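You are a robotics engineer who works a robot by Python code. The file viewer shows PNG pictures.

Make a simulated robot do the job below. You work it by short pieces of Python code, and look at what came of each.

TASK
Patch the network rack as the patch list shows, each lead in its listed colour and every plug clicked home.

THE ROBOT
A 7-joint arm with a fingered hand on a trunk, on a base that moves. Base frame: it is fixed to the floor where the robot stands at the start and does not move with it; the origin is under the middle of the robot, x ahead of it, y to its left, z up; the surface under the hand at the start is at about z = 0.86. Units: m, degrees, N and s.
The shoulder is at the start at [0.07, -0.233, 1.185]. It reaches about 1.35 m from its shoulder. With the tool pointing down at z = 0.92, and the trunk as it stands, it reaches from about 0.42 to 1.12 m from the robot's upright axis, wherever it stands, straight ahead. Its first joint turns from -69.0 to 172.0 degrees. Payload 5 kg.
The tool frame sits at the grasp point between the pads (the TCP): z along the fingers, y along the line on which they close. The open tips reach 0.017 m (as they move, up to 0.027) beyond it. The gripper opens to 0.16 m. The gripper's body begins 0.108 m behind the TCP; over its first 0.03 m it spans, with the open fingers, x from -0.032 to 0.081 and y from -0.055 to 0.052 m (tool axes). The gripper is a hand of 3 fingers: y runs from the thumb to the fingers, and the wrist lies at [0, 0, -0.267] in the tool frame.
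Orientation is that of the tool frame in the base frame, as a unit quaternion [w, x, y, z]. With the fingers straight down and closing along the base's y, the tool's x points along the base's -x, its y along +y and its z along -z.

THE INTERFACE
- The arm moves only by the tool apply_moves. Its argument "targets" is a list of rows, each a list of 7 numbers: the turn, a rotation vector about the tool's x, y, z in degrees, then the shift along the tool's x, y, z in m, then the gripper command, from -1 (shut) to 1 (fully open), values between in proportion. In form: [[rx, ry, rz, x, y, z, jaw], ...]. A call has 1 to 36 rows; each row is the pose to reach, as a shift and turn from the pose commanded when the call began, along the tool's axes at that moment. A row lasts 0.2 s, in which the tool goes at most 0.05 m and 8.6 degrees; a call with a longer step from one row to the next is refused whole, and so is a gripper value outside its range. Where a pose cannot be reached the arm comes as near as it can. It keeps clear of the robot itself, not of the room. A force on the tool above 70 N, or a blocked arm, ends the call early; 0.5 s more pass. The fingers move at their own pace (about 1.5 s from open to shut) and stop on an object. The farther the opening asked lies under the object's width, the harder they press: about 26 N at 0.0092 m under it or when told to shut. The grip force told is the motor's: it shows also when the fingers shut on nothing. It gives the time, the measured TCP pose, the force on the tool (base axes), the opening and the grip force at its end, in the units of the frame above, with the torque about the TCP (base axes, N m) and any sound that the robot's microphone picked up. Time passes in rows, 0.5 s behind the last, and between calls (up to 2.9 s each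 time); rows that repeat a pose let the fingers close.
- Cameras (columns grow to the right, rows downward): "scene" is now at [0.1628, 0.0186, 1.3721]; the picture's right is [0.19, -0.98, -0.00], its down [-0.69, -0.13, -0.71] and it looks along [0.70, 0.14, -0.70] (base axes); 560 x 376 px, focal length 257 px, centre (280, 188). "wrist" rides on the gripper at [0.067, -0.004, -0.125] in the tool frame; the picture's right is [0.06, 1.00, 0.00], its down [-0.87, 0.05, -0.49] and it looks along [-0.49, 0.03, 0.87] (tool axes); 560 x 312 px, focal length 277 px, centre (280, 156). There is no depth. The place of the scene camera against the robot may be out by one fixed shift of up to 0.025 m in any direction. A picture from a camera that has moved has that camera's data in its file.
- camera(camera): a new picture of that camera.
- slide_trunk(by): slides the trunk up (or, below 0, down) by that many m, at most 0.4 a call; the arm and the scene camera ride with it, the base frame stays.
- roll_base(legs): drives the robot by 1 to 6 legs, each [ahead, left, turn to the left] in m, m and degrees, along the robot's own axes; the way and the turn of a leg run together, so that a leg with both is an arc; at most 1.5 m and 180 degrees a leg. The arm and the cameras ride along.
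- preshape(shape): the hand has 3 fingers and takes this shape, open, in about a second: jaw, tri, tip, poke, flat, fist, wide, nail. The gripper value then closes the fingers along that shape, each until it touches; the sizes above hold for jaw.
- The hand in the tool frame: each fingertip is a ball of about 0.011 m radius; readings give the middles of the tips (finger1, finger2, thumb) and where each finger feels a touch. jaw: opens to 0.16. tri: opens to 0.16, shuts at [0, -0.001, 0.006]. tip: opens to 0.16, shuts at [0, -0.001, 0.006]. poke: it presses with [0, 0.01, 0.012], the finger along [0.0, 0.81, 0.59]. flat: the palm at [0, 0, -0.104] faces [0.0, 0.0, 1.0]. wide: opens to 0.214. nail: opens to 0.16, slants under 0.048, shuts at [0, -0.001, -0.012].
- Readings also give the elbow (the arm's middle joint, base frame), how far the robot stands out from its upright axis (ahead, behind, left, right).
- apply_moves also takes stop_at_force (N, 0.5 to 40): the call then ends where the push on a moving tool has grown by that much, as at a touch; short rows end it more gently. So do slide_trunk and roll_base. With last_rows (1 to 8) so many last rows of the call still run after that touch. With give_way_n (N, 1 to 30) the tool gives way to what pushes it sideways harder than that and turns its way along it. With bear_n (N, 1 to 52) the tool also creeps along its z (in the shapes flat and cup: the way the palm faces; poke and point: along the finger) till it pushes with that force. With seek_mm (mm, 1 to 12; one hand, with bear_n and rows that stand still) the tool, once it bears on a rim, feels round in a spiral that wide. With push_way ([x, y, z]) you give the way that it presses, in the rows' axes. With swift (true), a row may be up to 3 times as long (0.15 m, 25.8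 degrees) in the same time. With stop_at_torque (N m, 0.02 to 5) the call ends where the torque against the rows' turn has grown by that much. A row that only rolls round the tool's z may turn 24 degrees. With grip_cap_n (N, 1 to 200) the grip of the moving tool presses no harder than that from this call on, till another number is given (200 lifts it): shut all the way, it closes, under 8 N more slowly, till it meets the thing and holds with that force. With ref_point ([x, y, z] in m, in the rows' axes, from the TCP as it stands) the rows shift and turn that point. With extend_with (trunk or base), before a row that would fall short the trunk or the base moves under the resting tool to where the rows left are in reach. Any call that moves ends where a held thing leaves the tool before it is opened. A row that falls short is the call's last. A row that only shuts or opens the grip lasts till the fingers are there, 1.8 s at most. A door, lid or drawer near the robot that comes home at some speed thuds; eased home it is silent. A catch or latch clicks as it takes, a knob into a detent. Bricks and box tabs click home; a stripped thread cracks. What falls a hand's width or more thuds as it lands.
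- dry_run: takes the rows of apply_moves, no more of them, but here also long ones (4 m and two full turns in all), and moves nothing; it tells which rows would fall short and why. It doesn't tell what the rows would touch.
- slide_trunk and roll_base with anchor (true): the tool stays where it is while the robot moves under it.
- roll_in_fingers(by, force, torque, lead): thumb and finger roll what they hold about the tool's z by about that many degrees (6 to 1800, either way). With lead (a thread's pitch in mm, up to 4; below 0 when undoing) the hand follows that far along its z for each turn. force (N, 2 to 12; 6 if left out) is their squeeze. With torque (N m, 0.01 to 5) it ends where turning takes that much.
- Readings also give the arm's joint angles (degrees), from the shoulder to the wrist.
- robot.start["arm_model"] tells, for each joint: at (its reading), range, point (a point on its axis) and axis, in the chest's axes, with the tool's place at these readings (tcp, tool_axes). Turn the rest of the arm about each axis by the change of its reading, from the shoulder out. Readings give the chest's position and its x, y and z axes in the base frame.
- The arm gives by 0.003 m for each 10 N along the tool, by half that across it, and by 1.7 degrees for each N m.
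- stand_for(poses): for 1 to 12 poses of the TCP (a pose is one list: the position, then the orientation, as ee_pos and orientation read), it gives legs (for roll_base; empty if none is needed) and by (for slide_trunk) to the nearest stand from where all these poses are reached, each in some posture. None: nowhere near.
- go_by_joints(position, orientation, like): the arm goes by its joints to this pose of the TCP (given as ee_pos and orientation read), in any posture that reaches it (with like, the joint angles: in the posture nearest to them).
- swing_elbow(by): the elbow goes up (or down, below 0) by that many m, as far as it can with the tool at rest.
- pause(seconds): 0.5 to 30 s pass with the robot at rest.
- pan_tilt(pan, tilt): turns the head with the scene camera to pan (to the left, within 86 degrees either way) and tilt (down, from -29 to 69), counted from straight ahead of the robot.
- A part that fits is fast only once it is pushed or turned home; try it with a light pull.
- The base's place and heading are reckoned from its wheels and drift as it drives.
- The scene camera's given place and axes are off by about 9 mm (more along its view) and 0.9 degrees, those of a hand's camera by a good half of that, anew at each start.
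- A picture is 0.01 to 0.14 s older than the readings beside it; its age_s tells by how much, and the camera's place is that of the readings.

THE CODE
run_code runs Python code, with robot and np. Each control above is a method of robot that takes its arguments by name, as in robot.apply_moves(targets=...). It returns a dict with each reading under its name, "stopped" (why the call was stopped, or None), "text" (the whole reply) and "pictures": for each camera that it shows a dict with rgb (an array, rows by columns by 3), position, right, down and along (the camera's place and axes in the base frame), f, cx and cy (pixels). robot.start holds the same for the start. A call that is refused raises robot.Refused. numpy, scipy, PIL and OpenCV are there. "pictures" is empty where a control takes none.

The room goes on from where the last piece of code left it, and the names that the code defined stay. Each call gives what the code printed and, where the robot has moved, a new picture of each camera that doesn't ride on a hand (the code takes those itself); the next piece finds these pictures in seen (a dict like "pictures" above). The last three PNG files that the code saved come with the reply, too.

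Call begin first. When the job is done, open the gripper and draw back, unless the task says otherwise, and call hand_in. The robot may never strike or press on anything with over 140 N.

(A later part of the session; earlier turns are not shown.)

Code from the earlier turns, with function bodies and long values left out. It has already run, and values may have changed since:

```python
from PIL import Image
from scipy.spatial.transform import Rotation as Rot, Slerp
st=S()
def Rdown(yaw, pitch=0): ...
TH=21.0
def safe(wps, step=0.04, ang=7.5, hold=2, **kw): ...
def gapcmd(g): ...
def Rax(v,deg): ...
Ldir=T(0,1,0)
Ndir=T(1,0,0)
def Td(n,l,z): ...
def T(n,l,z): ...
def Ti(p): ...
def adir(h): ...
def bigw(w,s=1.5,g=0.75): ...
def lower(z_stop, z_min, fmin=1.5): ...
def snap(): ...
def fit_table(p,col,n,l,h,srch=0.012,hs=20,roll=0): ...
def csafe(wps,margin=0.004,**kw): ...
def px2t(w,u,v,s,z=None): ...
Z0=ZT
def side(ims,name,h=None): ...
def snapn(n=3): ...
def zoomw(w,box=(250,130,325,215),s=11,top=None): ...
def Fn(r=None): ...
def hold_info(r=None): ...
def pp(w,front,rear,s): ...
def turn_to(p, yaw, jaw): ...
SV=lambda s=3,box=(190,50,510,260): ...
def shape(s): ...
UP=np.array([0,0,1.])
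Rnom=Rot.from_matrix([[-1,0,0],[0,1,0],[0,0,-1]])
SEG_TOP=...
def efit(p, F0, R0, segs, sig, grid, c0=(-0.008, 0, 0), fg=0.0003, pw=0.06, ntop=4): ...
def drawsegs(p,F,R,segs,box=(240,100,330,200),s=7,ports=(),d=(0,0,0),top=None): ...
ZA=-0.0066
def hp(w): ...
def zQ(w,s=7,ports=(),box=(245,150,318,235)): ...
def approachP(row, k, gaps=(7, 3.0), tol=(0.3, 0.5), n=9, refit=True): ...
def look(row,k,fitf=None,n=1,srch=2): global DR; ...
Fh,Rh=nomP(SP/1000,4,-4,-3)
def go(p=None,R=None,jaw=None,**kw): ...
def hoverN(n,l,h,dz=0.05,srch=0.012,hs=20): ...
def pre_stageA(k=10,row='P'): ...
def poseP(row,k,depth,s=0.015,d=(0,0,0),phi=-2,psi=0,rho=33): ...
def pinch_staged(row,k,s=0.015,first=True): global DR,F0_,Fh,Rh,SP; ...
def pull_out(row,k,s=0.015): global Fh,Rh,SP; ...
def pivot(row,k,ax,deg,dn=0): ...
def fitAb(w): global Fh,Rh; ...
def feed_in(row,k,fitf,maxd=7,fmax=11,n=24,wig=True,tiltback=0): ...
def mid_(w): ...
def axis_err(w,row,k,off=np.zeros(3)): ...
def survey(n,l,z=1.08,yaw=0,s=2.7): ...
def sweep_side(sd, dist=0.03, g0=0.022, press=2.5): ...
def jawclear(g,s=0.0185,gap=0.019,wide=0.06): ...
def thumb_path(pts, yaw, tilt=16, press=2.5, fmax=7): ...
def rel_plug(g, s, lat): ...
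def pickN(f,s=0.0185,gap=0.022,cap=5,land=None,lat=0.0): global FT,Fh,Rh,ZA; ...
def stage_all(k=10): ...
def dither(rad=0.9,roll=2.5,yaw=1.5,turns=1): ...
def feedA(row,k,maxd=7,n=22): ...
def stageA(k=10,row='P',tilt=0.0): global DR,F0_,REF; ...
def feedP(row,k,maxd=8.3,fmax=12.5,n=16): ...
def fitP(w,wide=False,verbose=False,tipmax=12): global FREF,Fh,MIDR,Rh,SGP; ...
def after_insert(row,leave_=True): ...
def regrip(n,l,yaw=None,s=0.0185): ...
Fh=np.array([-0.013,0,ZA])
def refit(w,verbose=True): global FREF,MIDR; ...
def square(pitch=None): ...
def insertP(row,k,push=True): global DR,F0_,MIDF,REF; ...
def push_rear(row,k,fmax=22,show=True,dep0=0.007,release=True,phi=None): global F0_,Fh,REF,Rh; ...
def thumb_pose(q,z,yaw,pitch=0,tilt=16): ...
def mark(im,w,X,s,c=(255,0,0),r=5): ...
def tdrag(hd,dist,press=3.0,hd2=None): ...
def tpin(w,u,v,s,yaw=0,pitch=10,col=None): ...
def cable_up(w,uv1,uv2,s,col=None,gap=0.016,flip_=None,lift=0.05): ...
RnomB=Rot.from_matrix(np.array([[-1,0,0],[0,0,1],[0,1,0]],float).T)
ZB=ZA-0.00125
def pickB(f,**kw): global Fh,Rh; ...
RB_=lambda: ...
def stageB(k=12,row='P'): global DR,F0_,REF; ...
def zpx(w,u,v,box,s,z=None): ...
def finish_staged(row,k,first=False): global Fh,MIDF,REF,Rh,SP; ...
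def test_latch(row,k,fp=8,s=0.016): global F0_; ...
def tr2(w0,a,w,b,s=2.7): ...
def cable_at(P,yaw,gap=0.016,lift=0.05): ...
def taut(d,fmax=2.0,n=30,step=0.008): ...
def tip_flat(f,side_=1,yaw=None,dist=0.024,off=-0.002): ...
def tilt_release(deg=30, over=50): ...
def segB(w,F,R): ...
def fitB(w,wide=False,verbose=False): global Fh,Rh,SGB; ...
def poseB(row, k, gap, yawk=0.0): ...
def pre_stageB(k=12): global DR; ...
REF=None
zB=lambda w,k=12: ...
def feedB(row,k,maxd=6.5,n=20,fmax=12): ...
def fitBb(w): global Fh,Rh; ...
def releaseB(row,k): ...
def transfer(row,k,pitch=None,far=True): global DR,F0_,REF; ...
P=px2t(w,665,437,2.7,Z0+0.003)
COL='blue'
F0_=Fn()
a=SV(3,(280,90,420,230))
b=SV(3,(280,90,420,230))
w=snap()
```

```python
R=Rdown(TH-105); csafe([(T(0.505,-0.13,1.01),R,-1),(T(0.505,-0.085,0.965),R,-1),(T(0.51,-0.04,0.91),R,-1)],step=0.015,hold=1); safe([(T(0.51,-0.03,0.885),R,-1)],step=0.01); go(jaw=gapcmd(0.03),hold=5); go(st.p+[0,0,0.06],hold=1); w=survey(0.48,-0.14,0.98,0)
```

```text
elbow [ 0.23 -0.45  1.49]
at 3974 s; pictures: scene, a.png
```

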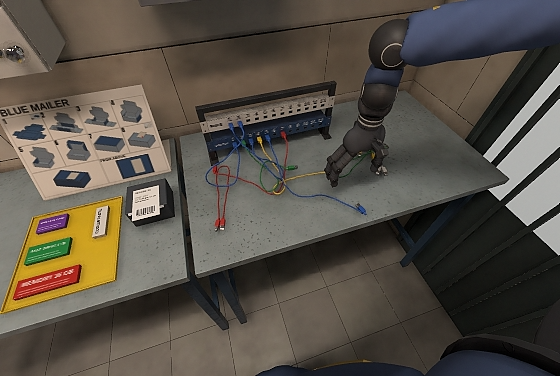

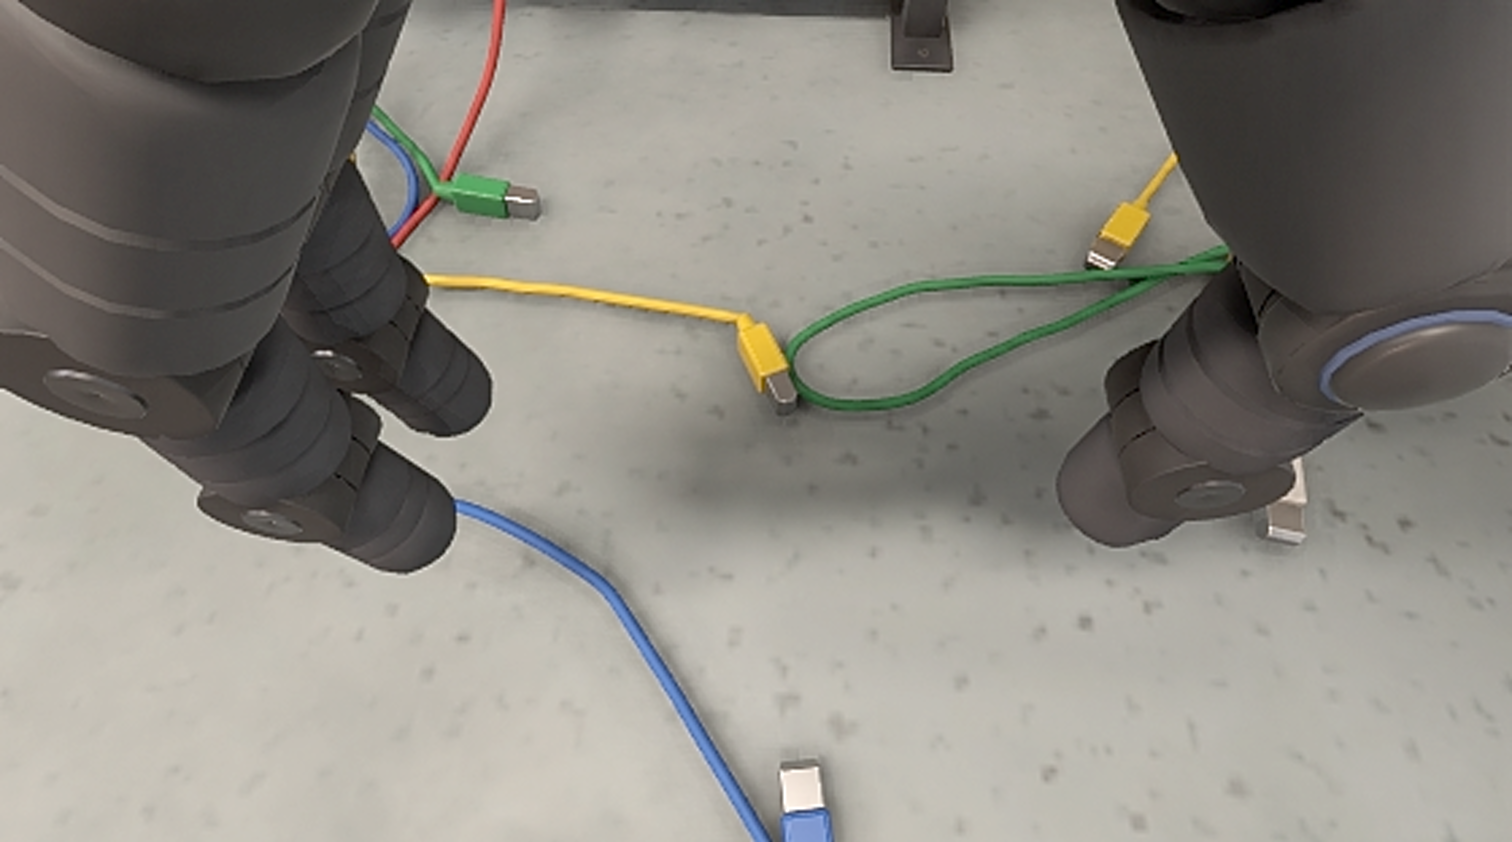

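```python
w=survey(0.41,-0.14,0.94,0); g=pp(w,(800,480),(800,540),2.7); a=px2t(w,800,480,2.7); print(a)
```

```text
elbow [ 0.2  -0.47  1.45]
[ 0.4372 -0.1481  0.8656]
at 3976 s; pictures: scene, a.png
```

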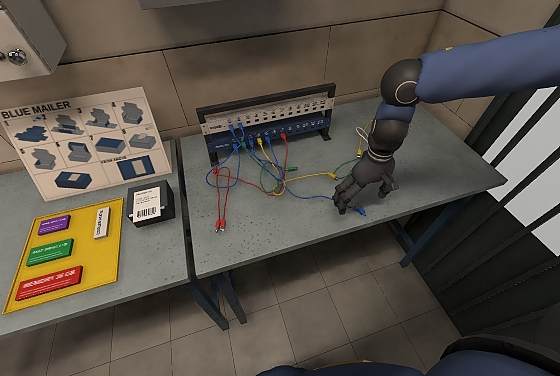

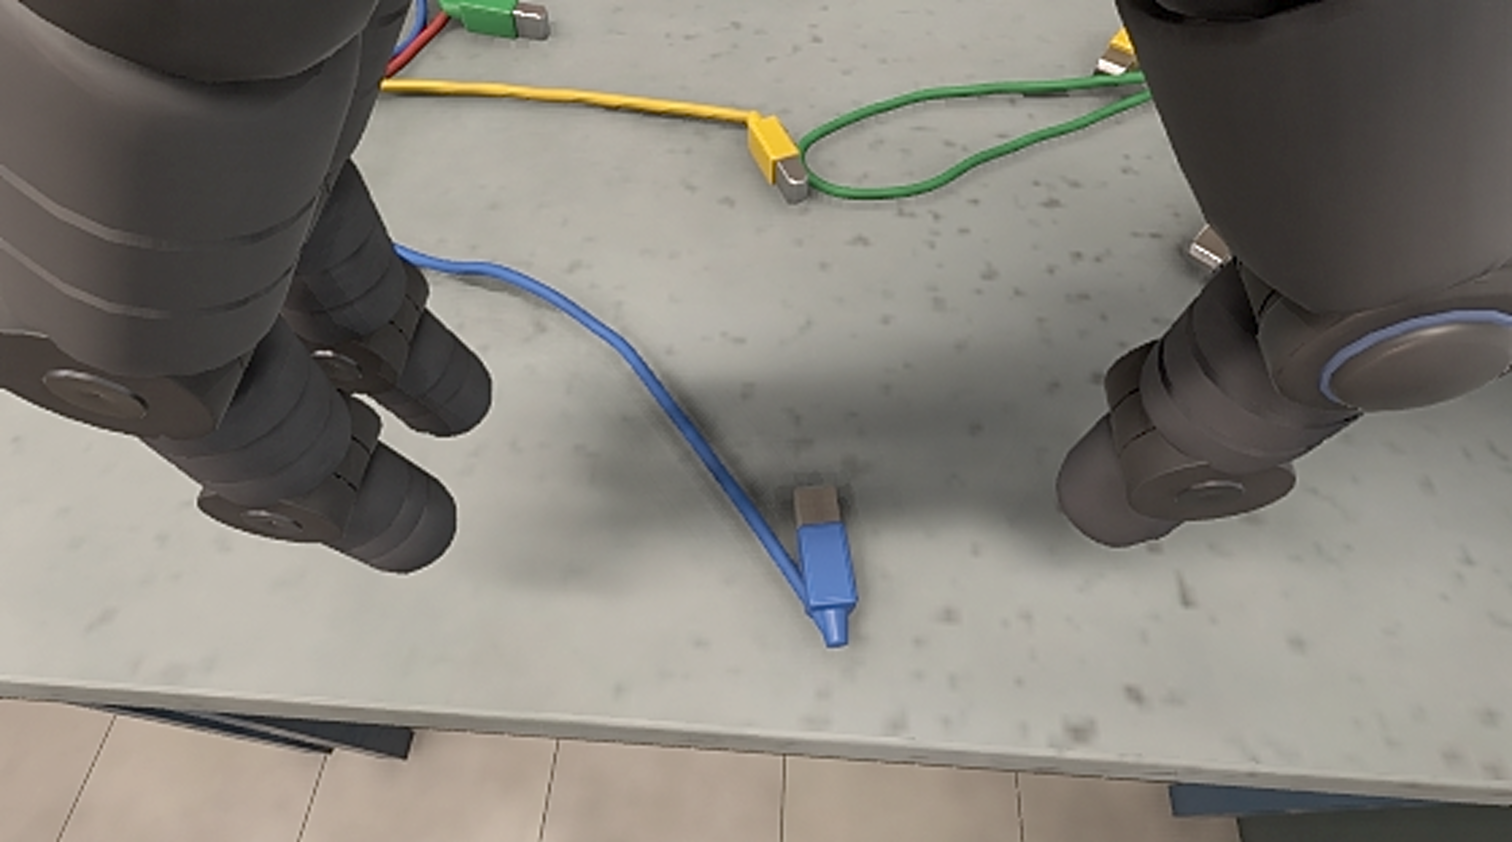

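```python
def plug_drag(f,pts,yaws,s=0.007,press=3.5,hz=0.0112):
    # pin the plug with the thumb, then follow pts (offsets n,l) and yaws
    shape('jaw'); j=gapcmd(0.07); y0=yaws[0]; tg=lambda g: T(g[0],g[1],0)-adir(g[2])*s
    p,R=thumb_pose(Ti(tg(f)),Z0+0.045,y0,0); wp=turn_to(p+[0,0,0.03],y0,j); p1=p-adir(y0+90)*0.035
    csafe(wp[:-1]+[(p1+[0,0,0.02],R,j),(p1,R,j)],step=0.025,hold=3); w=snapn(2); f=fit_table(w,COL,*f[:3],srch=0.006,hs=10,roll=f[4]); print(f)
    for i in range(2): w=snap(); thw=w['tcp']+w['R'].apply(w['tips'][2]); d=tg(f)-thw; d[2]=0; go(st.p+d,hold=3)
    zt=st.p[2]-(thw[2]-(Z0+hz+0.015)); lower(zt+0.004,zt-0.004,press); w=snap(); Z=lambda x:zoomw(x,(280,130,440,290),3,230); ims=[Z(w)]
    X=st.p+st.R.apply(w['tips'][2]); p0,R0=st.p.copy(),st.R; pts=np.array([[0,0]]+list(pts),float); dz=0; log=[]
    for a,b,ya,yb in zip(pts[:-1],pts[1:],yaws[:-1],yaws[1:]):
        n=int(max(np.linalg.norm(b-a)/0.008,abs(yb-ya)/7))+1
        for t in np.arange(1,n+1)/n:
            Q=Rax(UP,ya+(yb-ya)*t-y0); dz=np.clip(dz+np.clip((Fn()[2]-press)*0.00025,-0.0008,0.0008),-0.004,0.004); q=a+(b-a)*t
            go(X+Td(q[0],q[1],0)+Q.apply(p0-X)+[0,0,dz],Q*R0,hold=2); log.append(round(Fn()[2],1))
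        ims.append(Z(snap()))
    print(np.array(log)); go(st.p+[0,0,0.03],step=0.01,hold=2); w=snap(); ims.append(Z(w)); side(ims,'a.png'); return w
g=pp(w,(819,523),(833,603),2.7); print(g); w=plug_drag((*g,0,0),[(-0.003,-0.02),(-0.006,-0.045),(0.0,-0.09)],[0,-40,-80,-95])
```

```text
(np.float64(0.4239), np.float64(-0.1539), np.float64(10.2))
(0.4214, -0.1546, 9.4, 958.5, 0)
[ 6.5  6.4  5.8  2.1  0.2 -0.1  0.1 -0.8  0.2 -0.  -0.4  0.4 -0.  -0.3  0.2  0.3 -0.2  0.6]
at 4002 s; pictures: scene, a.png
```

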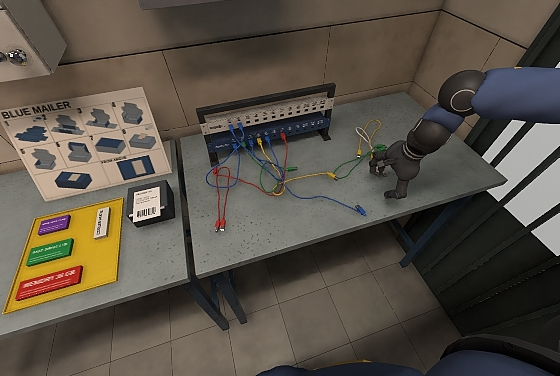

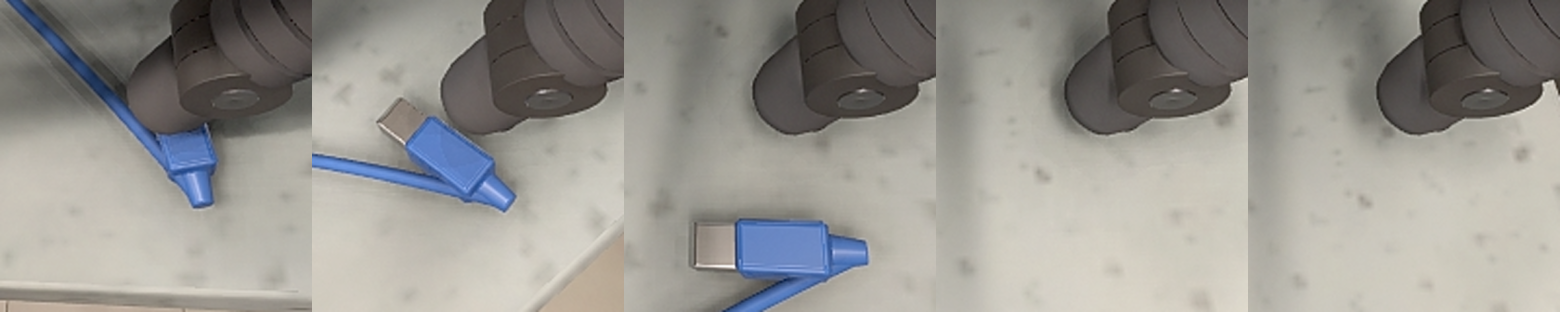

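```python
g=(0.4214,-0.1546,9.4); J=rel_plug(g,31.5,0); arc=lambda r,a: J+r/1000*np.array([np.cos(np.radians(a)),np.sin(np.radians(a))])
pts=[arc(66,24),arc(48,23),arc(40,18)]+[arc(38,a) for a in(5,-15,-35,-55,-70)]+[arc(42,-75)]
w1=thumb_path(pts,90-0,fmax=8) if 0 else thumb_path(pts,0,fmax=8); w=survey(0.41,-0.17,0.94,0)
```

```text
thumb down, 2.0 mm over the table [0.2 0.5 3.7]
elbow [ 0.15 -0.49  1.38]
at 4025 s; pictures: scene, a.png
```

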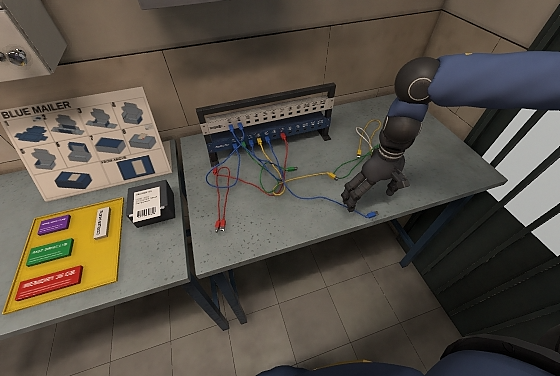

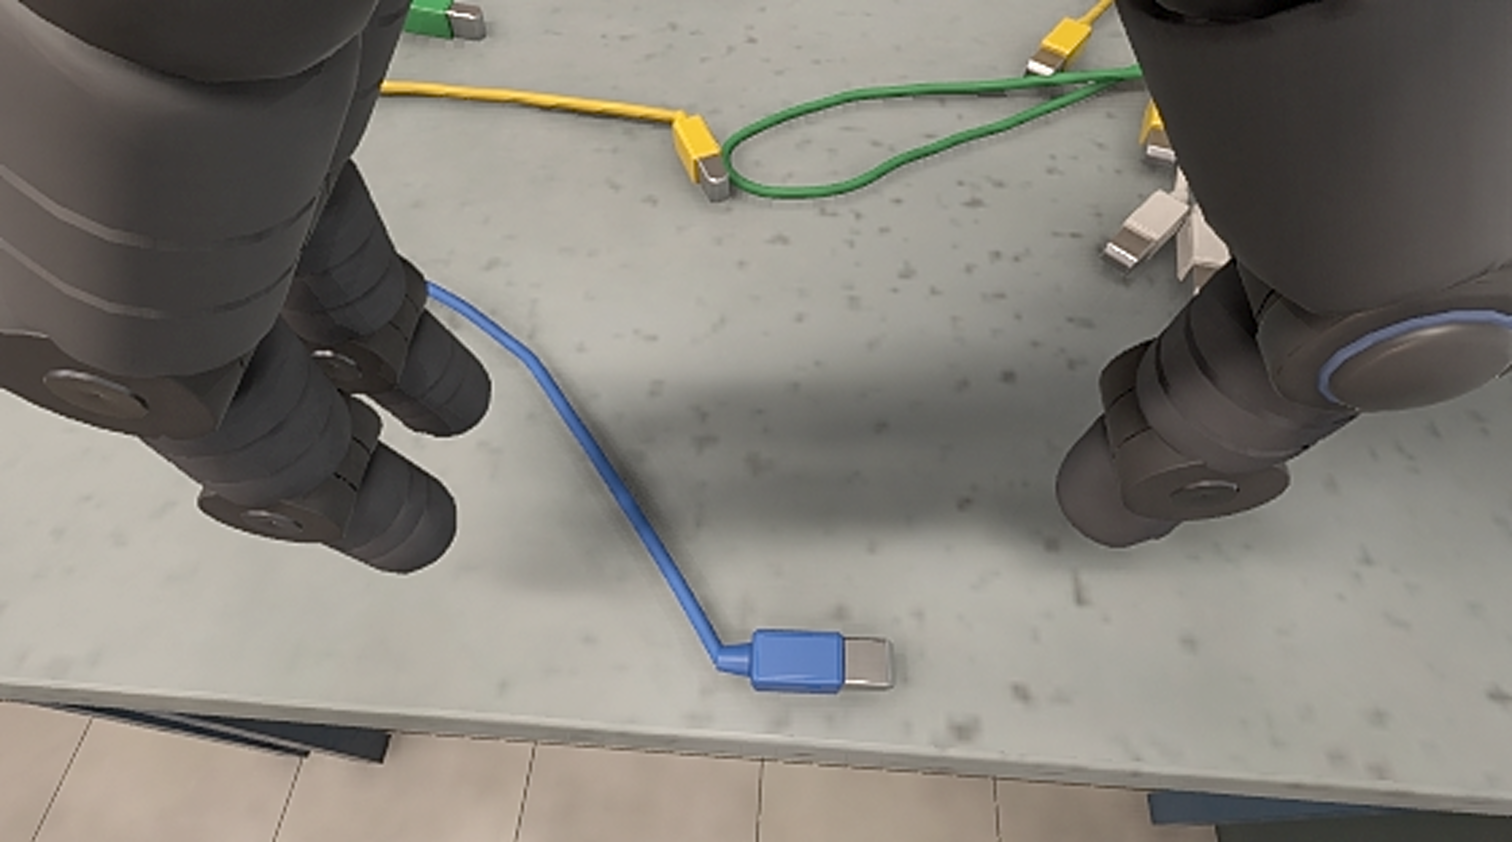

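```python
g=pp(w,(843,659),(752,656),2.7); print(g); shape('nail'); w,f=hoverN(*g); w=pickN((*f[:4],0),land=0.009,gap=0.020)
```

```text
(np.float64(0.3873), np.float64(-0.1921), np.float64(-88.3))
flat (0.3865, -0.1909, -88.8, 1007.8, 0) side (0.3868, -0.19, -88.3, 893.0, 90)
corr [ 0.9 -1.1  0. ] (0.3871, -0.1906, -89.4, 1304.0, 0)
down z 0.8580 [ 0.1 -0.1  7. ] gap 0.0207 F 0.1 [ 20.6  20.5 -22.2] [None, [-15.0, 15.0, -1.0], [0.0, -20.0, -2.0]]
corr [-0.5  1.9  0. ] (0.3862, -0.1899, -88.0, 1532.1, 0)
z 0.8580 gap 0.0209 F 0.2 [ 20.6  20.8 -22.4] [[14.0, 17.0, -2.0], [-16.0, 20.0, -3.0], [0.0, -20.0, -2.0]]
gap 0.0078 F 4.2 [  7.5  16.  -18.9] [[10.0, 0.0, -9.0], [-16.0, 7.0, -12.0], [1.0, -10.0, -13.0]]
gap 0.007 F 4.2 [  7.4  16.  -18.8] [[11.0, 0.0, -10.0], [-16.0, 7.0, -13.0], [0.0, -9.0, -13.0]]
top fit 8.54 [-18.4   0.6  -6.8] [6.4 1.9 0.2]
at 4049 s; pictures: scene, a.png
```

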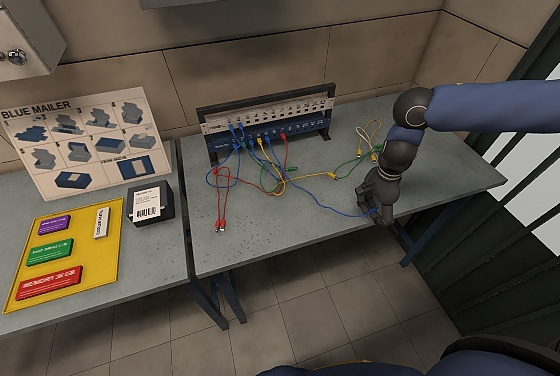

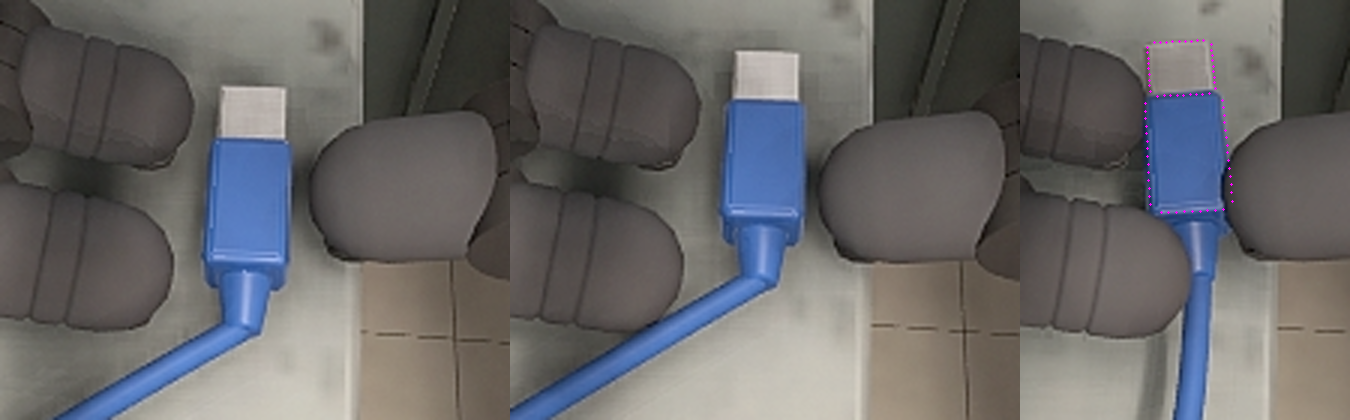

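```python
go(jaw=-1,hold=2,grip_cap_n=10); safe([(st.p+Td(0.03,0,0.05),st.R,-1)],step=0.02); w=stage_all(10)
```

```text
anchor [ 2.6 -2.8  1.3] [ 1.2 86. ]
top fit 7.13 [-18.    0.2  -7.1] [4.4 2.1 0. ]
approach [12.5, 0.5, -1.1] [1.9, 0.1, -0.1] [ 0.5  3.2 -0.2]
-1.0(-0.1,0.5)F[-0.1, 0.1, -0.4] 0.5(-0.3,0.1)F[-0.1, -0.1, -0.4] 1.6(-0.2,0.0)F[-0.3, -0.1, -0.2] 1.9(-0.4,0.7)F[-0.5, -0.3, -0.1] 2.0(-0.5,0.6)F[-4.5, -1.1, 0.4] 2.3(-0.0,0.6)F[-9.1, -0.6, 0.5] d 2.5(0.2,-0.7)F[-7.6, -1.3, -0.9] d 2.1(0.9,0.3)F[-13.4, -0.0, 0.8] d 1.5(1.0,0.9)F[-14.0, -0.9, -0.5] d 2.8(1.3,0.2)F[-15.0, 0.7, 1.0] d 2.2(1.0,0.7)F[-12.3, 1.0, -1.6] d 2.6(0.9,0.2)F[-14.4, -0.8, 0.4] d 1.9(0.8,1.5)F[-17.3, 0.5, -0.6] force
top fit 7.89 [-17.9  -0.7  -7.2] [2.1 3.6 0.2]
approach [12.8, -1.6, 1.4] [3.5, -0.8, -2.7] [2.9, -1.3, -1.1] [0.6, 0.2, 0.9] [0.8, 0.6, 0.3] [1.3, 0.2, -1.0] [1.4, 0.6, -0.2] [1.1, -0.1, -0.5] [ 0.8  3.7 -0.1]
-0.3(-0.2,-0.6)F[0.7, 0.1, -0.2] 1.3(0.0,0.6)F[0.6, -0.1, -0.2] 2.6(0.2,0.4)F[-0.1, -0.1, -1.3] 3.1(0.4,-0.3)F[-4.1, 0.3, -2.6] 2.5(0.4,0.9)F[-8.6, -0.2, -0.6] d 1.7(0.9,0.5)F[-9.1, 0.8, -0.6] d 1.3(0.4,0.8)F[-12.0, -0.1, -0.4] d 1.3(0.3,0.7)F[-12.2, -0.8, 0.1] d 2.1(0.3,0.3)F[-15.9, 0.5, -0.4] d 2.6(0.9,0.2)F[-12.1, -0.3, -1.7] d 3.7(0.3,-0.6)F[-13.3, -1.2, 0.6] d 3.2(0.1,0.6)F[-14.3, 0.7, 0.4] force
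gap 0.0019 F 14.5 [  6.8  14.  -18.2] [[10.0, 1.0, -4.0], [-15.0, 6.0, -11.0], [1.0, -8.0, -10.0]]
Traceback (most recent call last):
  File "code383", line 1, in <module>
    go(jaw=-1,hold=2,grip_cap_n=10); safe([(st.p+Td(0.03,0,0.05),st.R,-1)],step=0.02); w=stage_all(10)
                                                                                         ~~~~~~~~~^^^^
  File "code293", line 3, in stage_all
    if dep<4.8: side(ims+[bigw(w,1.5)],'a.png'); raise RuntimeError('not staged')
                                                 ^^^^^^^^^^^^^^^^^^^^^^^^^^^^^^^^
RuntimeError: not staged
at 4121 s; pictures: scene, a.png
```

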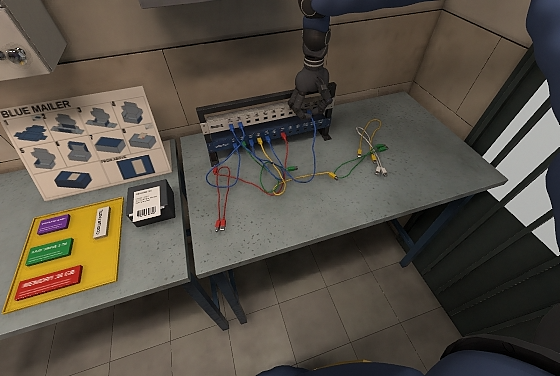

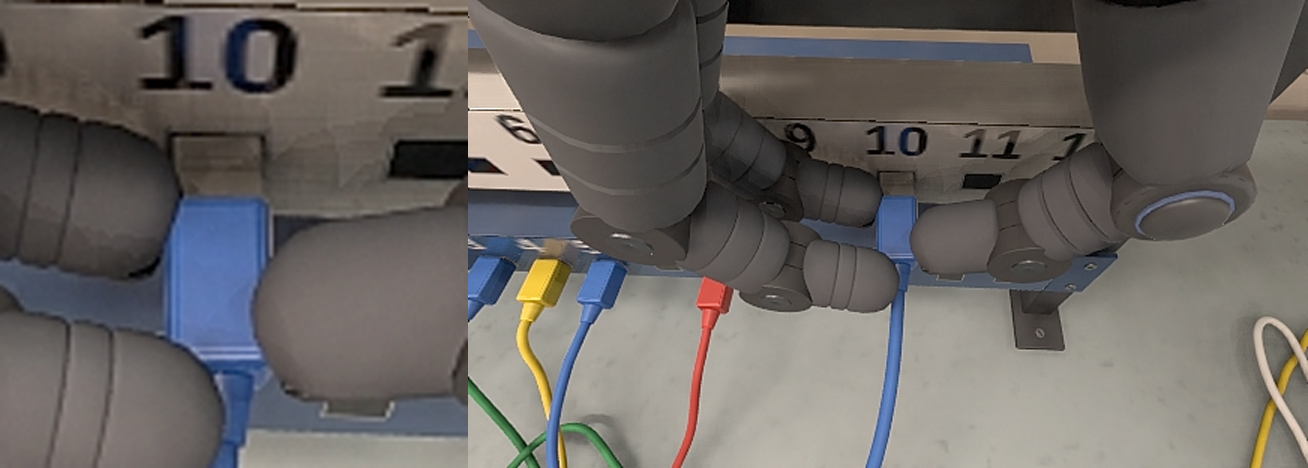

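```python
go(st.p-Ndir*0.02,step=0.008,hold=2); go(jaw=-1,hold=2,grip_cap_n=8); w=snapn(3); hold_info()
def fitA6(w,verbose=True):
    global Fh,Rh
    yaw=(Rnom.inv()*Rh).as_euler('ZYX',degrees=True)[0]; ar=np.arange
    Fh,Rh,sc,v=efit(w,np.array([Fh[0],Fh[1],ZA]),Rnom*Rot.from_euler('z',yaw,degrees=True),SEG_TOP,(2,2,0.8,5,10,8),[ar(-2,2.1,1),ar(-1.4,1.5,0.7),[0],[-3,0,3],ar(-4,21,4),[-8,0,8]],ntop=5,c0=(-0.011,0,0.004))
    if verbose: print('top fit6 %.2f'%sc,(Fh*1000).round(1),(Rnom.inv()*Rh).as_euler('ZYX',degrees=True).round(1)*[1,-1,1])
    return sc
fitA6(w); side([zoomw(w,(245,90,325,200),7,200),drawsegs(w,Fh,Rh,SEG_TOP,box=(245,90,325,200),s=7,top=200)],'a.png')
```

```text
gap 0.0018 F 8.0 [  6.8  14.  -18.2] [[12.0, 2.0, -5.0], [-16.0, 6.0, -13.0], [1.0, -8.0, -9.0]]
top fit6 7.62 [-15.5  -1.   -7.9] [1.8 5.3 0.4]
at 4123 s; pictures: scene, a.png
```

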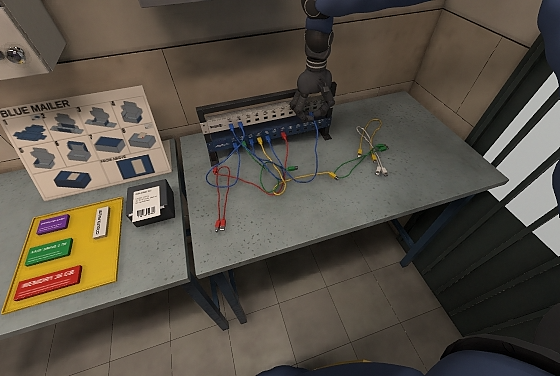

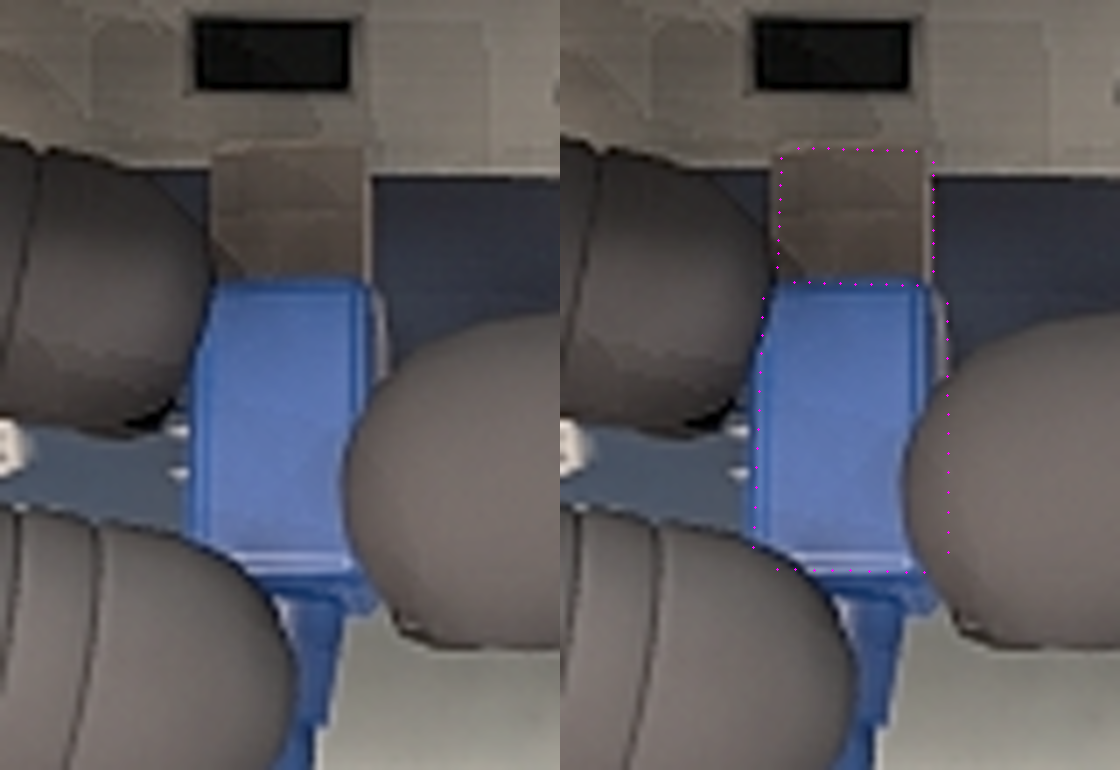

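```python
go(st.p+Td(-0.05,-0.02,-0.02),step=0.02,hold=0); w=regrip(0.655,-0.16,yaw=-25)
```

```text
flat (0.6617, -0.1806, -12.1, 725.3, 0) side (0.6614, -0.1789, -9.7, 754.6, 90)
corr [-2.5 -1.   0. ] (0.6606, -0.1787, -9.5, 1069.2, 90)
down z 0.8583 [-1.3  0.3  4.8] gap 0.0218 F 0.1 [ 20.9  20.  -23.3] [[15.0, 17.0, -1.0], [-17.0, 18.0, -1.0], [0.0, -23.0, -3.0]]
gap 0.0065 F 4.5 [ 12.3  12.9 -17.7] [[13.0, 5.0, -8.0], [-15.0, 7.0, -10.0], [-1.0, -8.0, -11.0]]
gap 0.0065 F 4.9 [ 12.3  12.9 -17.7] [[12.0, 3.0, -10.0], [-14.0, 4.0, -11.0], [-1.0, -7.0, -13.0]]
at 4150 s; pictures: scene, a.png
```

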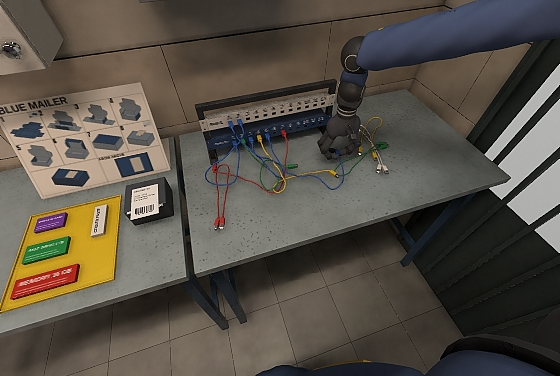

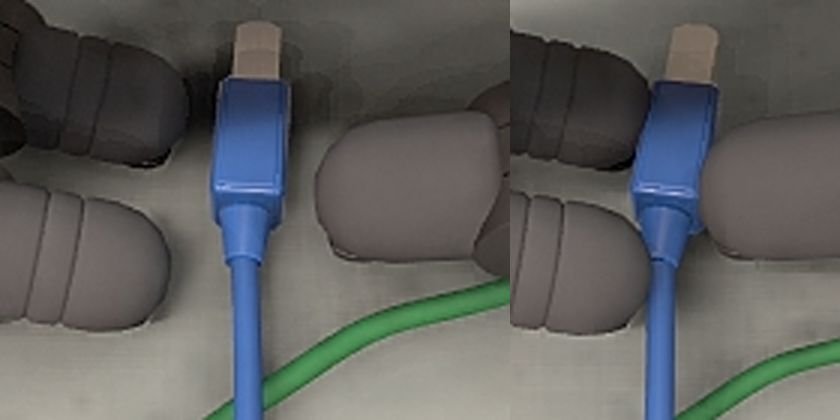

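```python
def enterB(row,k,n=12):
    log=[]; w,e,ang=look(row,k)
    for i in range(n):
        s=w['los']; m=e-s*(e[0]/s[0]); k_=1.0 if e[0]>0.3 else 0.5; mv=s*0.9/s[0]*[1,k_,1]+m*0.45; r=go(st.p+Td(*mv)/1000,hold=2); f=Fn()-F0_; w,e,ang=look(row,k); m=e-s*(e[0]/s[0])
        log.append('%.1f(%.1f,%.1f)F%s'%(-e[0],m[1],m[2],np.round(f,1).tolist()))
        if np.linalg.norm(f)>1.0: break
    print('enter',' '.join(log)); return w,e,f
def stageB(k=12,row='P'):
    global REF,F0_
    REF=None; ims=[]
    for t in range(2):
        F0_=Fn(); p,Rt=poseB(row,k,0.016); go(p-Ldir*0.016,Rt,step=0.01,hold=3,stop_at_force=4); look(row,k,fitB,srch=3)
        approachP(row,k,gaps=(8,),tol=(1,1),n=3,refit=False); fitB(snapn(2),False,True); w,e=approachP(row,k,gaps=(2.5,),tol=(0.4,0.5),refit=False); F0_=Fn(); ims.append(zB(snapn(2),k))
        w,e,f=enterB(row,k); ims.append(zB(snapn(2),k)); w,dep,res=feedB(row,k); ims.append(zB(w,k))
        if dep>4.8 or res!='rim': break
        go(st.p-Ndir*0.012,hold=2); fitB(snapn(2),True,True)
    hold_info(); side(ims[-3:],'a.png'); return w,dep,res
def stage_allB(k=12):
    global Fh,Rh
    go(jaw=-1,hold=2,grip_cap_n=8); Fh,Rh=np.array([Fh[0],Fh[1],ZB]),RnomB; fitB(snapn(2),True,True); pre_stageB(k); w,dep,res=stageB(k)
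    if dep<4.8: raise RuntimeError('not staged')
    a=np.array(Image.open('a.png')); releaseB('P',k); ims=pinch_staged('P',k); w=pull_out('P',k); side([a]+ims,'a.png'); side([zQ(w,7),SV(2.8)],'b.png'); return w
w=stage_allB()
```

```text
side fit 11.37 [-19.4  -2.1  -8.3] [-1.6 -7.6 -5.2]
[ 0.22 -0.43  1.23] 0.086
gap 0.0054 F 8.0 [ 11.9  12.9 -16.4] [[11.0, 4.0, -9.0], [-13.0, 5.0, -12.0], [-2.0, -8.0, -11.0]]
side fit 14.13 [-19.4  -2.2  -8.8] [-2.3 -7.3  1.1]
side fit 13.96 [-18.9  -2.3  -9.4] [-4.6 -8.   0.6]
[ 1.1526 -0.3478  1.882 ] (np.float64(1.3909204154970314), np.float64(36.07189205633009)) (array([0.0287, 0.0005, 0.0007]), array([-3.8604, -0.4798, -0.5513]))
approach 16.8(-5.7,-1.5) 10.2(-1.9,1.0) 8.2(0.2,0.5) [-3.3  0.5 -1.2]
side fit 13.08 [-19.   -2.4  -9.8] [-6.  -7.3 -3.4]
approach 8.2(1.0,0.7) 3.2(-0.8,-0.0) 1.8(0.9,0.2) 2.6(0.7,0.1) 3.1(-0.0,0.1) [-4.8  0.7 -3.9]
enter -2.7(0.5,0.3)F[-0.4, -0.7, 0.1] -1.8(-1.4,0.3)F[-1.3, -1.5, 0.1]
weak fit [0.17 2.95] 0.41
1.0(2.7,1.5)F[-1.6, -0.5, 0.7] 1.6(3.3,1.4)F[-4.9, -0.1, 0.6] d 1.4(3.1,1.9)F[-7.8, -0.8, 1.5] d 3.7(3.0,2.4)F[-1.5, 1.2, -0.8] 3.8(1.6,2.5)F[-6.0, 0.3, -0.4] d 4.8(1.7,2.6)F[-5.5, -0.8, -0.6] 4.9(1.7,2.4)F[-7.0, 0.0, -0.8] 5.9(2.6,3.2)F[-7.1, -1.0, -0.7] 7.1(2.4,4.0)F[-8.0, -1.0, -0.4] deep
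gap 0.0049 F 7.9 [ 10.5  12.5 -16.4] [[14.0, 5.0, -6.0], [-14.0, 4.0, -12.0], [-1.0, -6.0, -12.0]]
rack [ 2.1 -1.   1.9] [ 1.4 42.1] plug 9.9 [ 1.4  0.3  0.3 -6.   2.9  0.2]
rack [ 2.4 -1.6  2.8] [ 1.3 27.8] plug 9.6 [ 1.5  0.   0.  -2.2  3.2  0.7]
corr [4.6 1.6 2. ] depth 8.4
rack [ 2.6 -2.2  2.4] [ 1.3 30.2] plug 9.8 [-0.2 -0.   0.2 -1.9  4.3  0.4]
corr [ 1.4 -0.3 -1.6] depth 8.1
gap 0.0022 F 9.4 [ 11.6   0.3 -14.5] [[11.0, 6.0, 6.0], None, [3.0, -6.0, 4.0]]
[np.float64(4.1), np.float64(0.4), np.float64(-0.1), np.float64(-0.3), np.float64(-0.2)] gap 0.0001 F 9.7 [ 13.5  -1.2 -13. ] [[11.0, 6.0, 6.0], None, [2.0, -4.0, 5.0]]
pinch fit 0.61 [14.6 -1.8  1.3] [ 1.  -3.4 -1.8]
at 4247 s; pictures: scene, a.png, b.png
```

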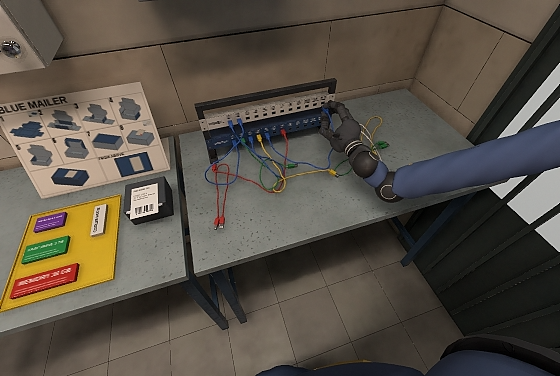

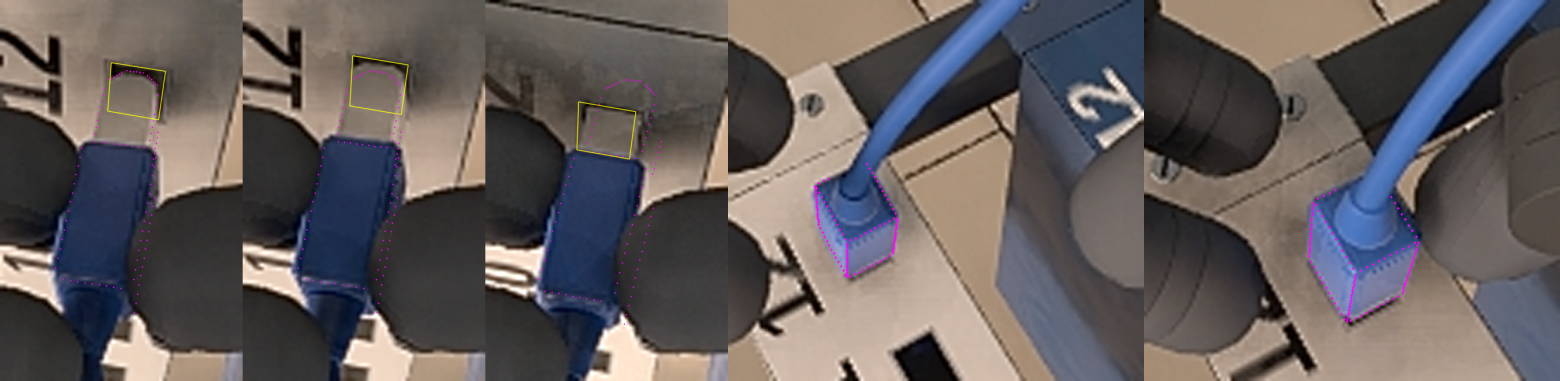

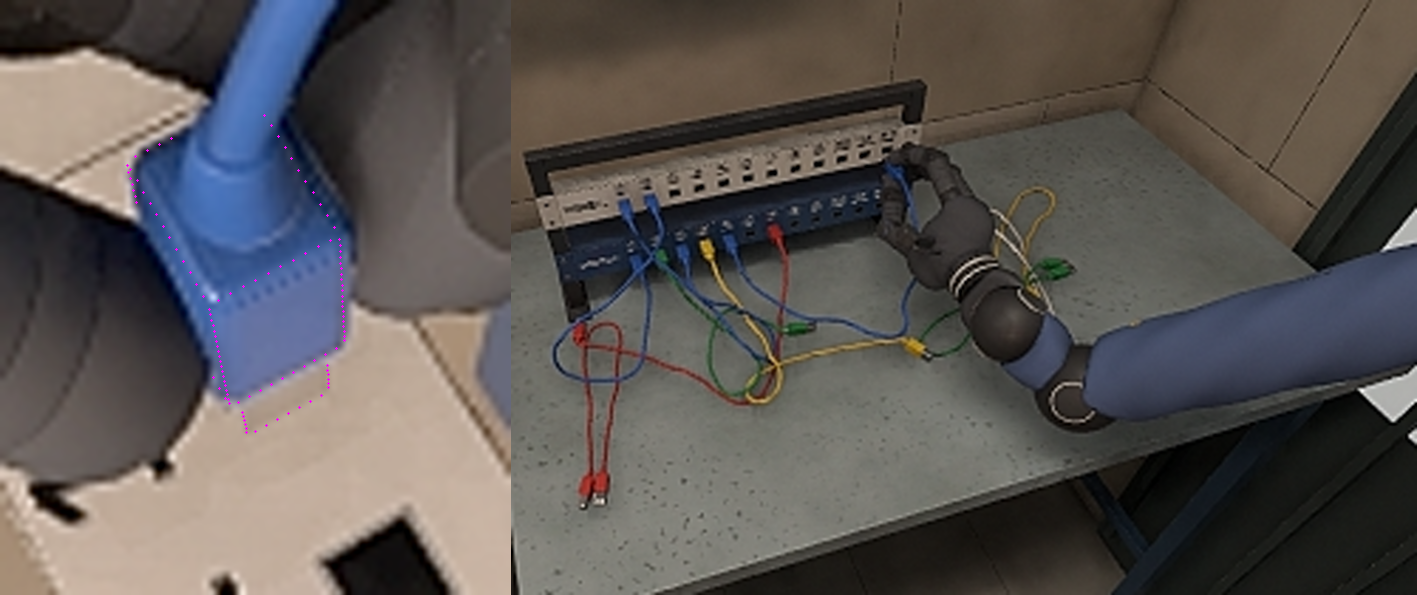

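```python
go(jaw=-1,hold=5,grip_cap_n=22); hold_info(); refit(snapn(2)); w=transfer('P',3); a=np.array(Image.open('a.png')); side([a],'c.png'); ok=insertP('P',3); print(ok)
```

```text
gap 0.0001 F 10.1 [ 13.5  -1.2 -13. ] [[11.0, 6.0, 7.0], None, [2.0, -5.0, 5.0]]
pinch fit 0.61 [14.6 -1.8  1.3] [ 0.9 -3.1 -1.4]
elbow [ 0.26 -0.43  1.34] [85.2, 58.2, -145.6, 112.6, 78.4, -38.1, 92.4] arm clear 0.061
base [-0.384  0.268  0.   ] -1.07 None [ 0.693 -0.163  1.027] elbow [ 0.1  -0.35  1.35]
elbow [ 0.12 -0.33  1.37] [90.7, 41.4, -145.0, 81.5, 50.3, -42.7, 130.6] arm clear 0.099
gap 0.0001 F 10.2 [ 13.   -1.2 -12.8] [[11.0, 6.0, 7.0], None, [1.0, -5.0, 6.0]]
anchor [ 0.3 -1.3  2.3] [ 1.2 23.3]
pinch fit 0.71 [14.9 -1.   1.3] [ 4.2 -2.  -2.2]
gap 0.0001 F 10.2 [ 13.   -1.2 -12.8] [[11.0, 6.0, 7.0], None, [1.0, -5.0, 6.0]]
pinch fit 0.72 [15.1 -1.1  1.3] [ 4.4 -1.9 -2.6]
squared from [ 3.8 -1.  -1.1]
approach 38.7(8.3,7.2) 12.7(3.0,1.5) 10.5(0.7,1.0) [-0.1 -1.  -0.7]
pinch fit 0.65 [15.1 -0.8  1.3] [ 6.3 -2.8 -2.9]
approach 9.5(-0.3,0.9) 3.9(0.2,-0.0) [ 1.8 -1.7 -1. ]
enter -3.6(0.4,-0.3)F[0.3, 0.4, 0.0] -2.0(-0.3,-0.5)F[-0.1, 0.2, 0.5] -1.1(-0.0,0.3)F[0.1, -0.0, 0.1] -1.1(-0.0,0.2)F[-0.1, 0.3, 0.4] 0.9(0.5,-0.2)F[0.5, 0.4, -0.2] 1.6(0.9,-0.5)F[0.3, 0.8, 0.1] 3.1(0.1,0.7)F[0.3, -0.1, 0.0] 4.0(-0.2,-0.0)F[-1.2, -0.6, 1.1]
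1.6(2.3,-0.5)F[-1.8, -0.8, 1.5] 2.3(3.0,-0.7)F[-3.1, -0.2, 0.4] 3.2(3.1,-2.0)F[-3.2, -0.4, -0.1] 4.3(2.7,-1.5)F[-3.9, -0.9, 1.3] 6.0(2.4,-1.2)F[-3.5, -0.6, 1.0] 7.8(1.7,-1.4)F[-6.5, -1.5, 0.4] 9.7(1.1,-0.8)F[-7.9, -2.6, 1.2] deep
gap 0.0001 F 22.1 [ 13.1  -1.9 -10.8] [[12.0, 7.0, 7.0], None, [-0.0, -4.0, 4.0]]
rack [ 3.4 -2.6  1.9] [0.2 0.8] plug 9.5 [0.3 0.2 0.2 1.5 4.7 1.2]
gap 0.0 F 5.2 [ 13.5   3.4 -10.3] [[11.0, 7.0, 9.0], None, [4.0, -4.0, 9.0]]
36.3(-0.1,-0.1)[-6, -1, 0] 34.7(-0.2,0.6)[-9, -1, -1] 34.5(-0.2,0.5)[-10, -1, 0] 33.8(-0.1,0.3)[-11, 0, 0] 32.9(-0.7,-0.3)[-12, -1, 0] 30.7(0.3,-0.5)[-9, -1, 0]['heard: snap'] 29.5(0.6,-0.5)[-11, 0, 0] 30.1(0.4,-0.2)[-12, 0, 0] 29.2(0.7,0.4)[-14, -2, 0] 29.1(0.2,0.4)[-18, -2, 0] 28.8(0.3,0.5)[-21, -2, 0] snapped True
gap 0.0009 F 17.6 [13.9  1.4 -9.3] [[11.0, 8.0, 8.0], None, [3.0, -3.0, 6.0]]
True
at 4316 s; pictures: scene, c.png, b.png, a.png
```

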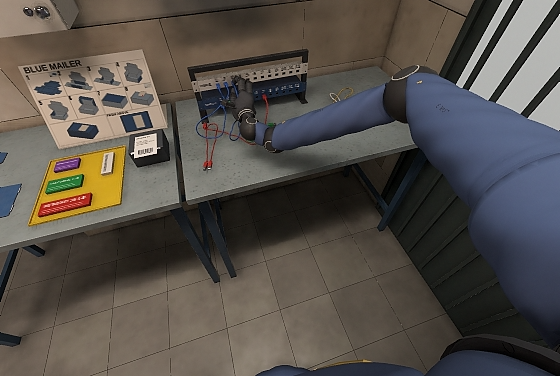

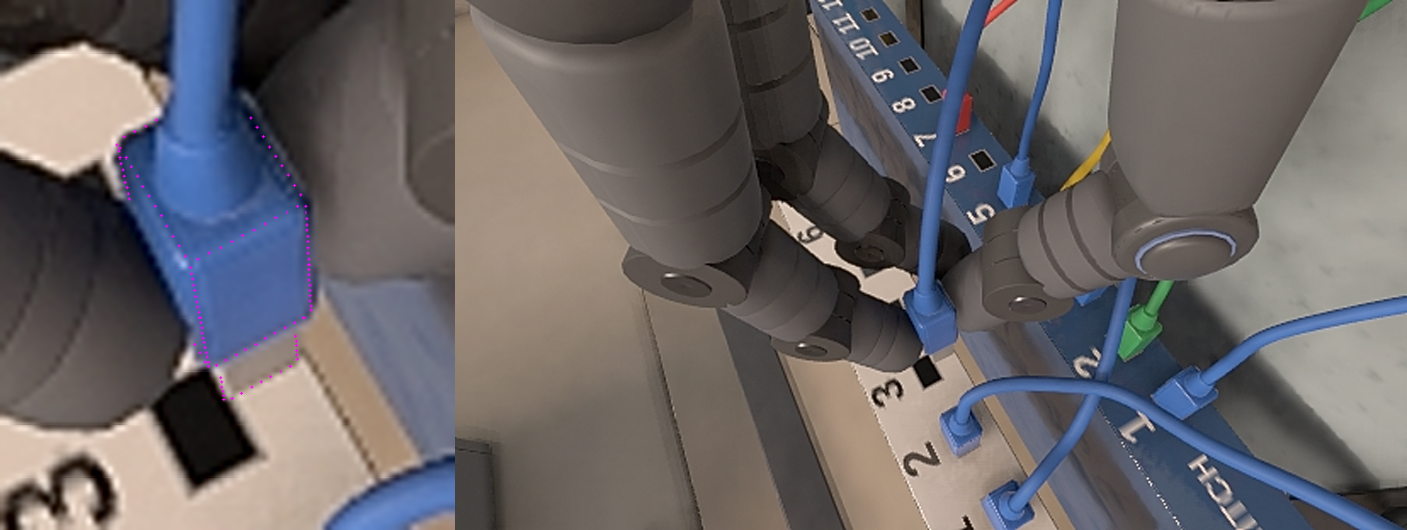

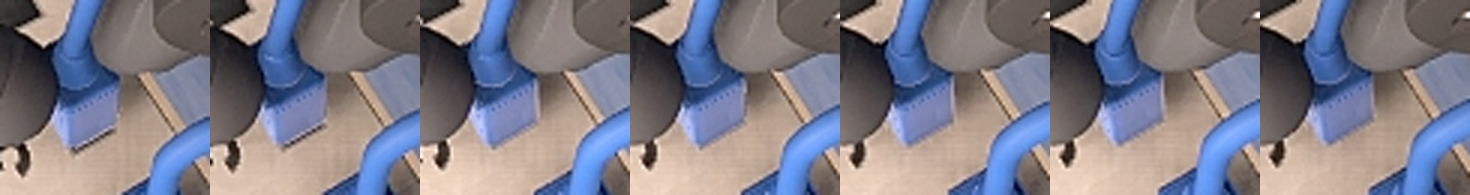

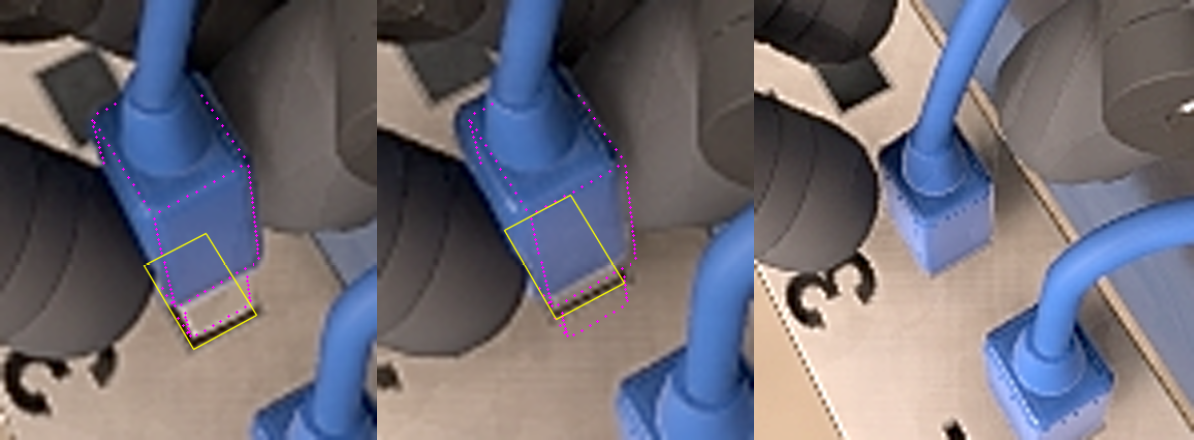

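```python
after_insert('P'); COL='green'; w=survey(0.57,0.0,1.03,0); side([SV(2.8)],'b.png')
```

```text
base [-0.117  0.268  0.   ] -1.07 None [0.525 0.137 1.142] elbow [ 0.37 -0.24  1.65]
elbow [ 0.35 -0.33  1.56]
at 4341 s; pictures: scene, a.png, b.png
```

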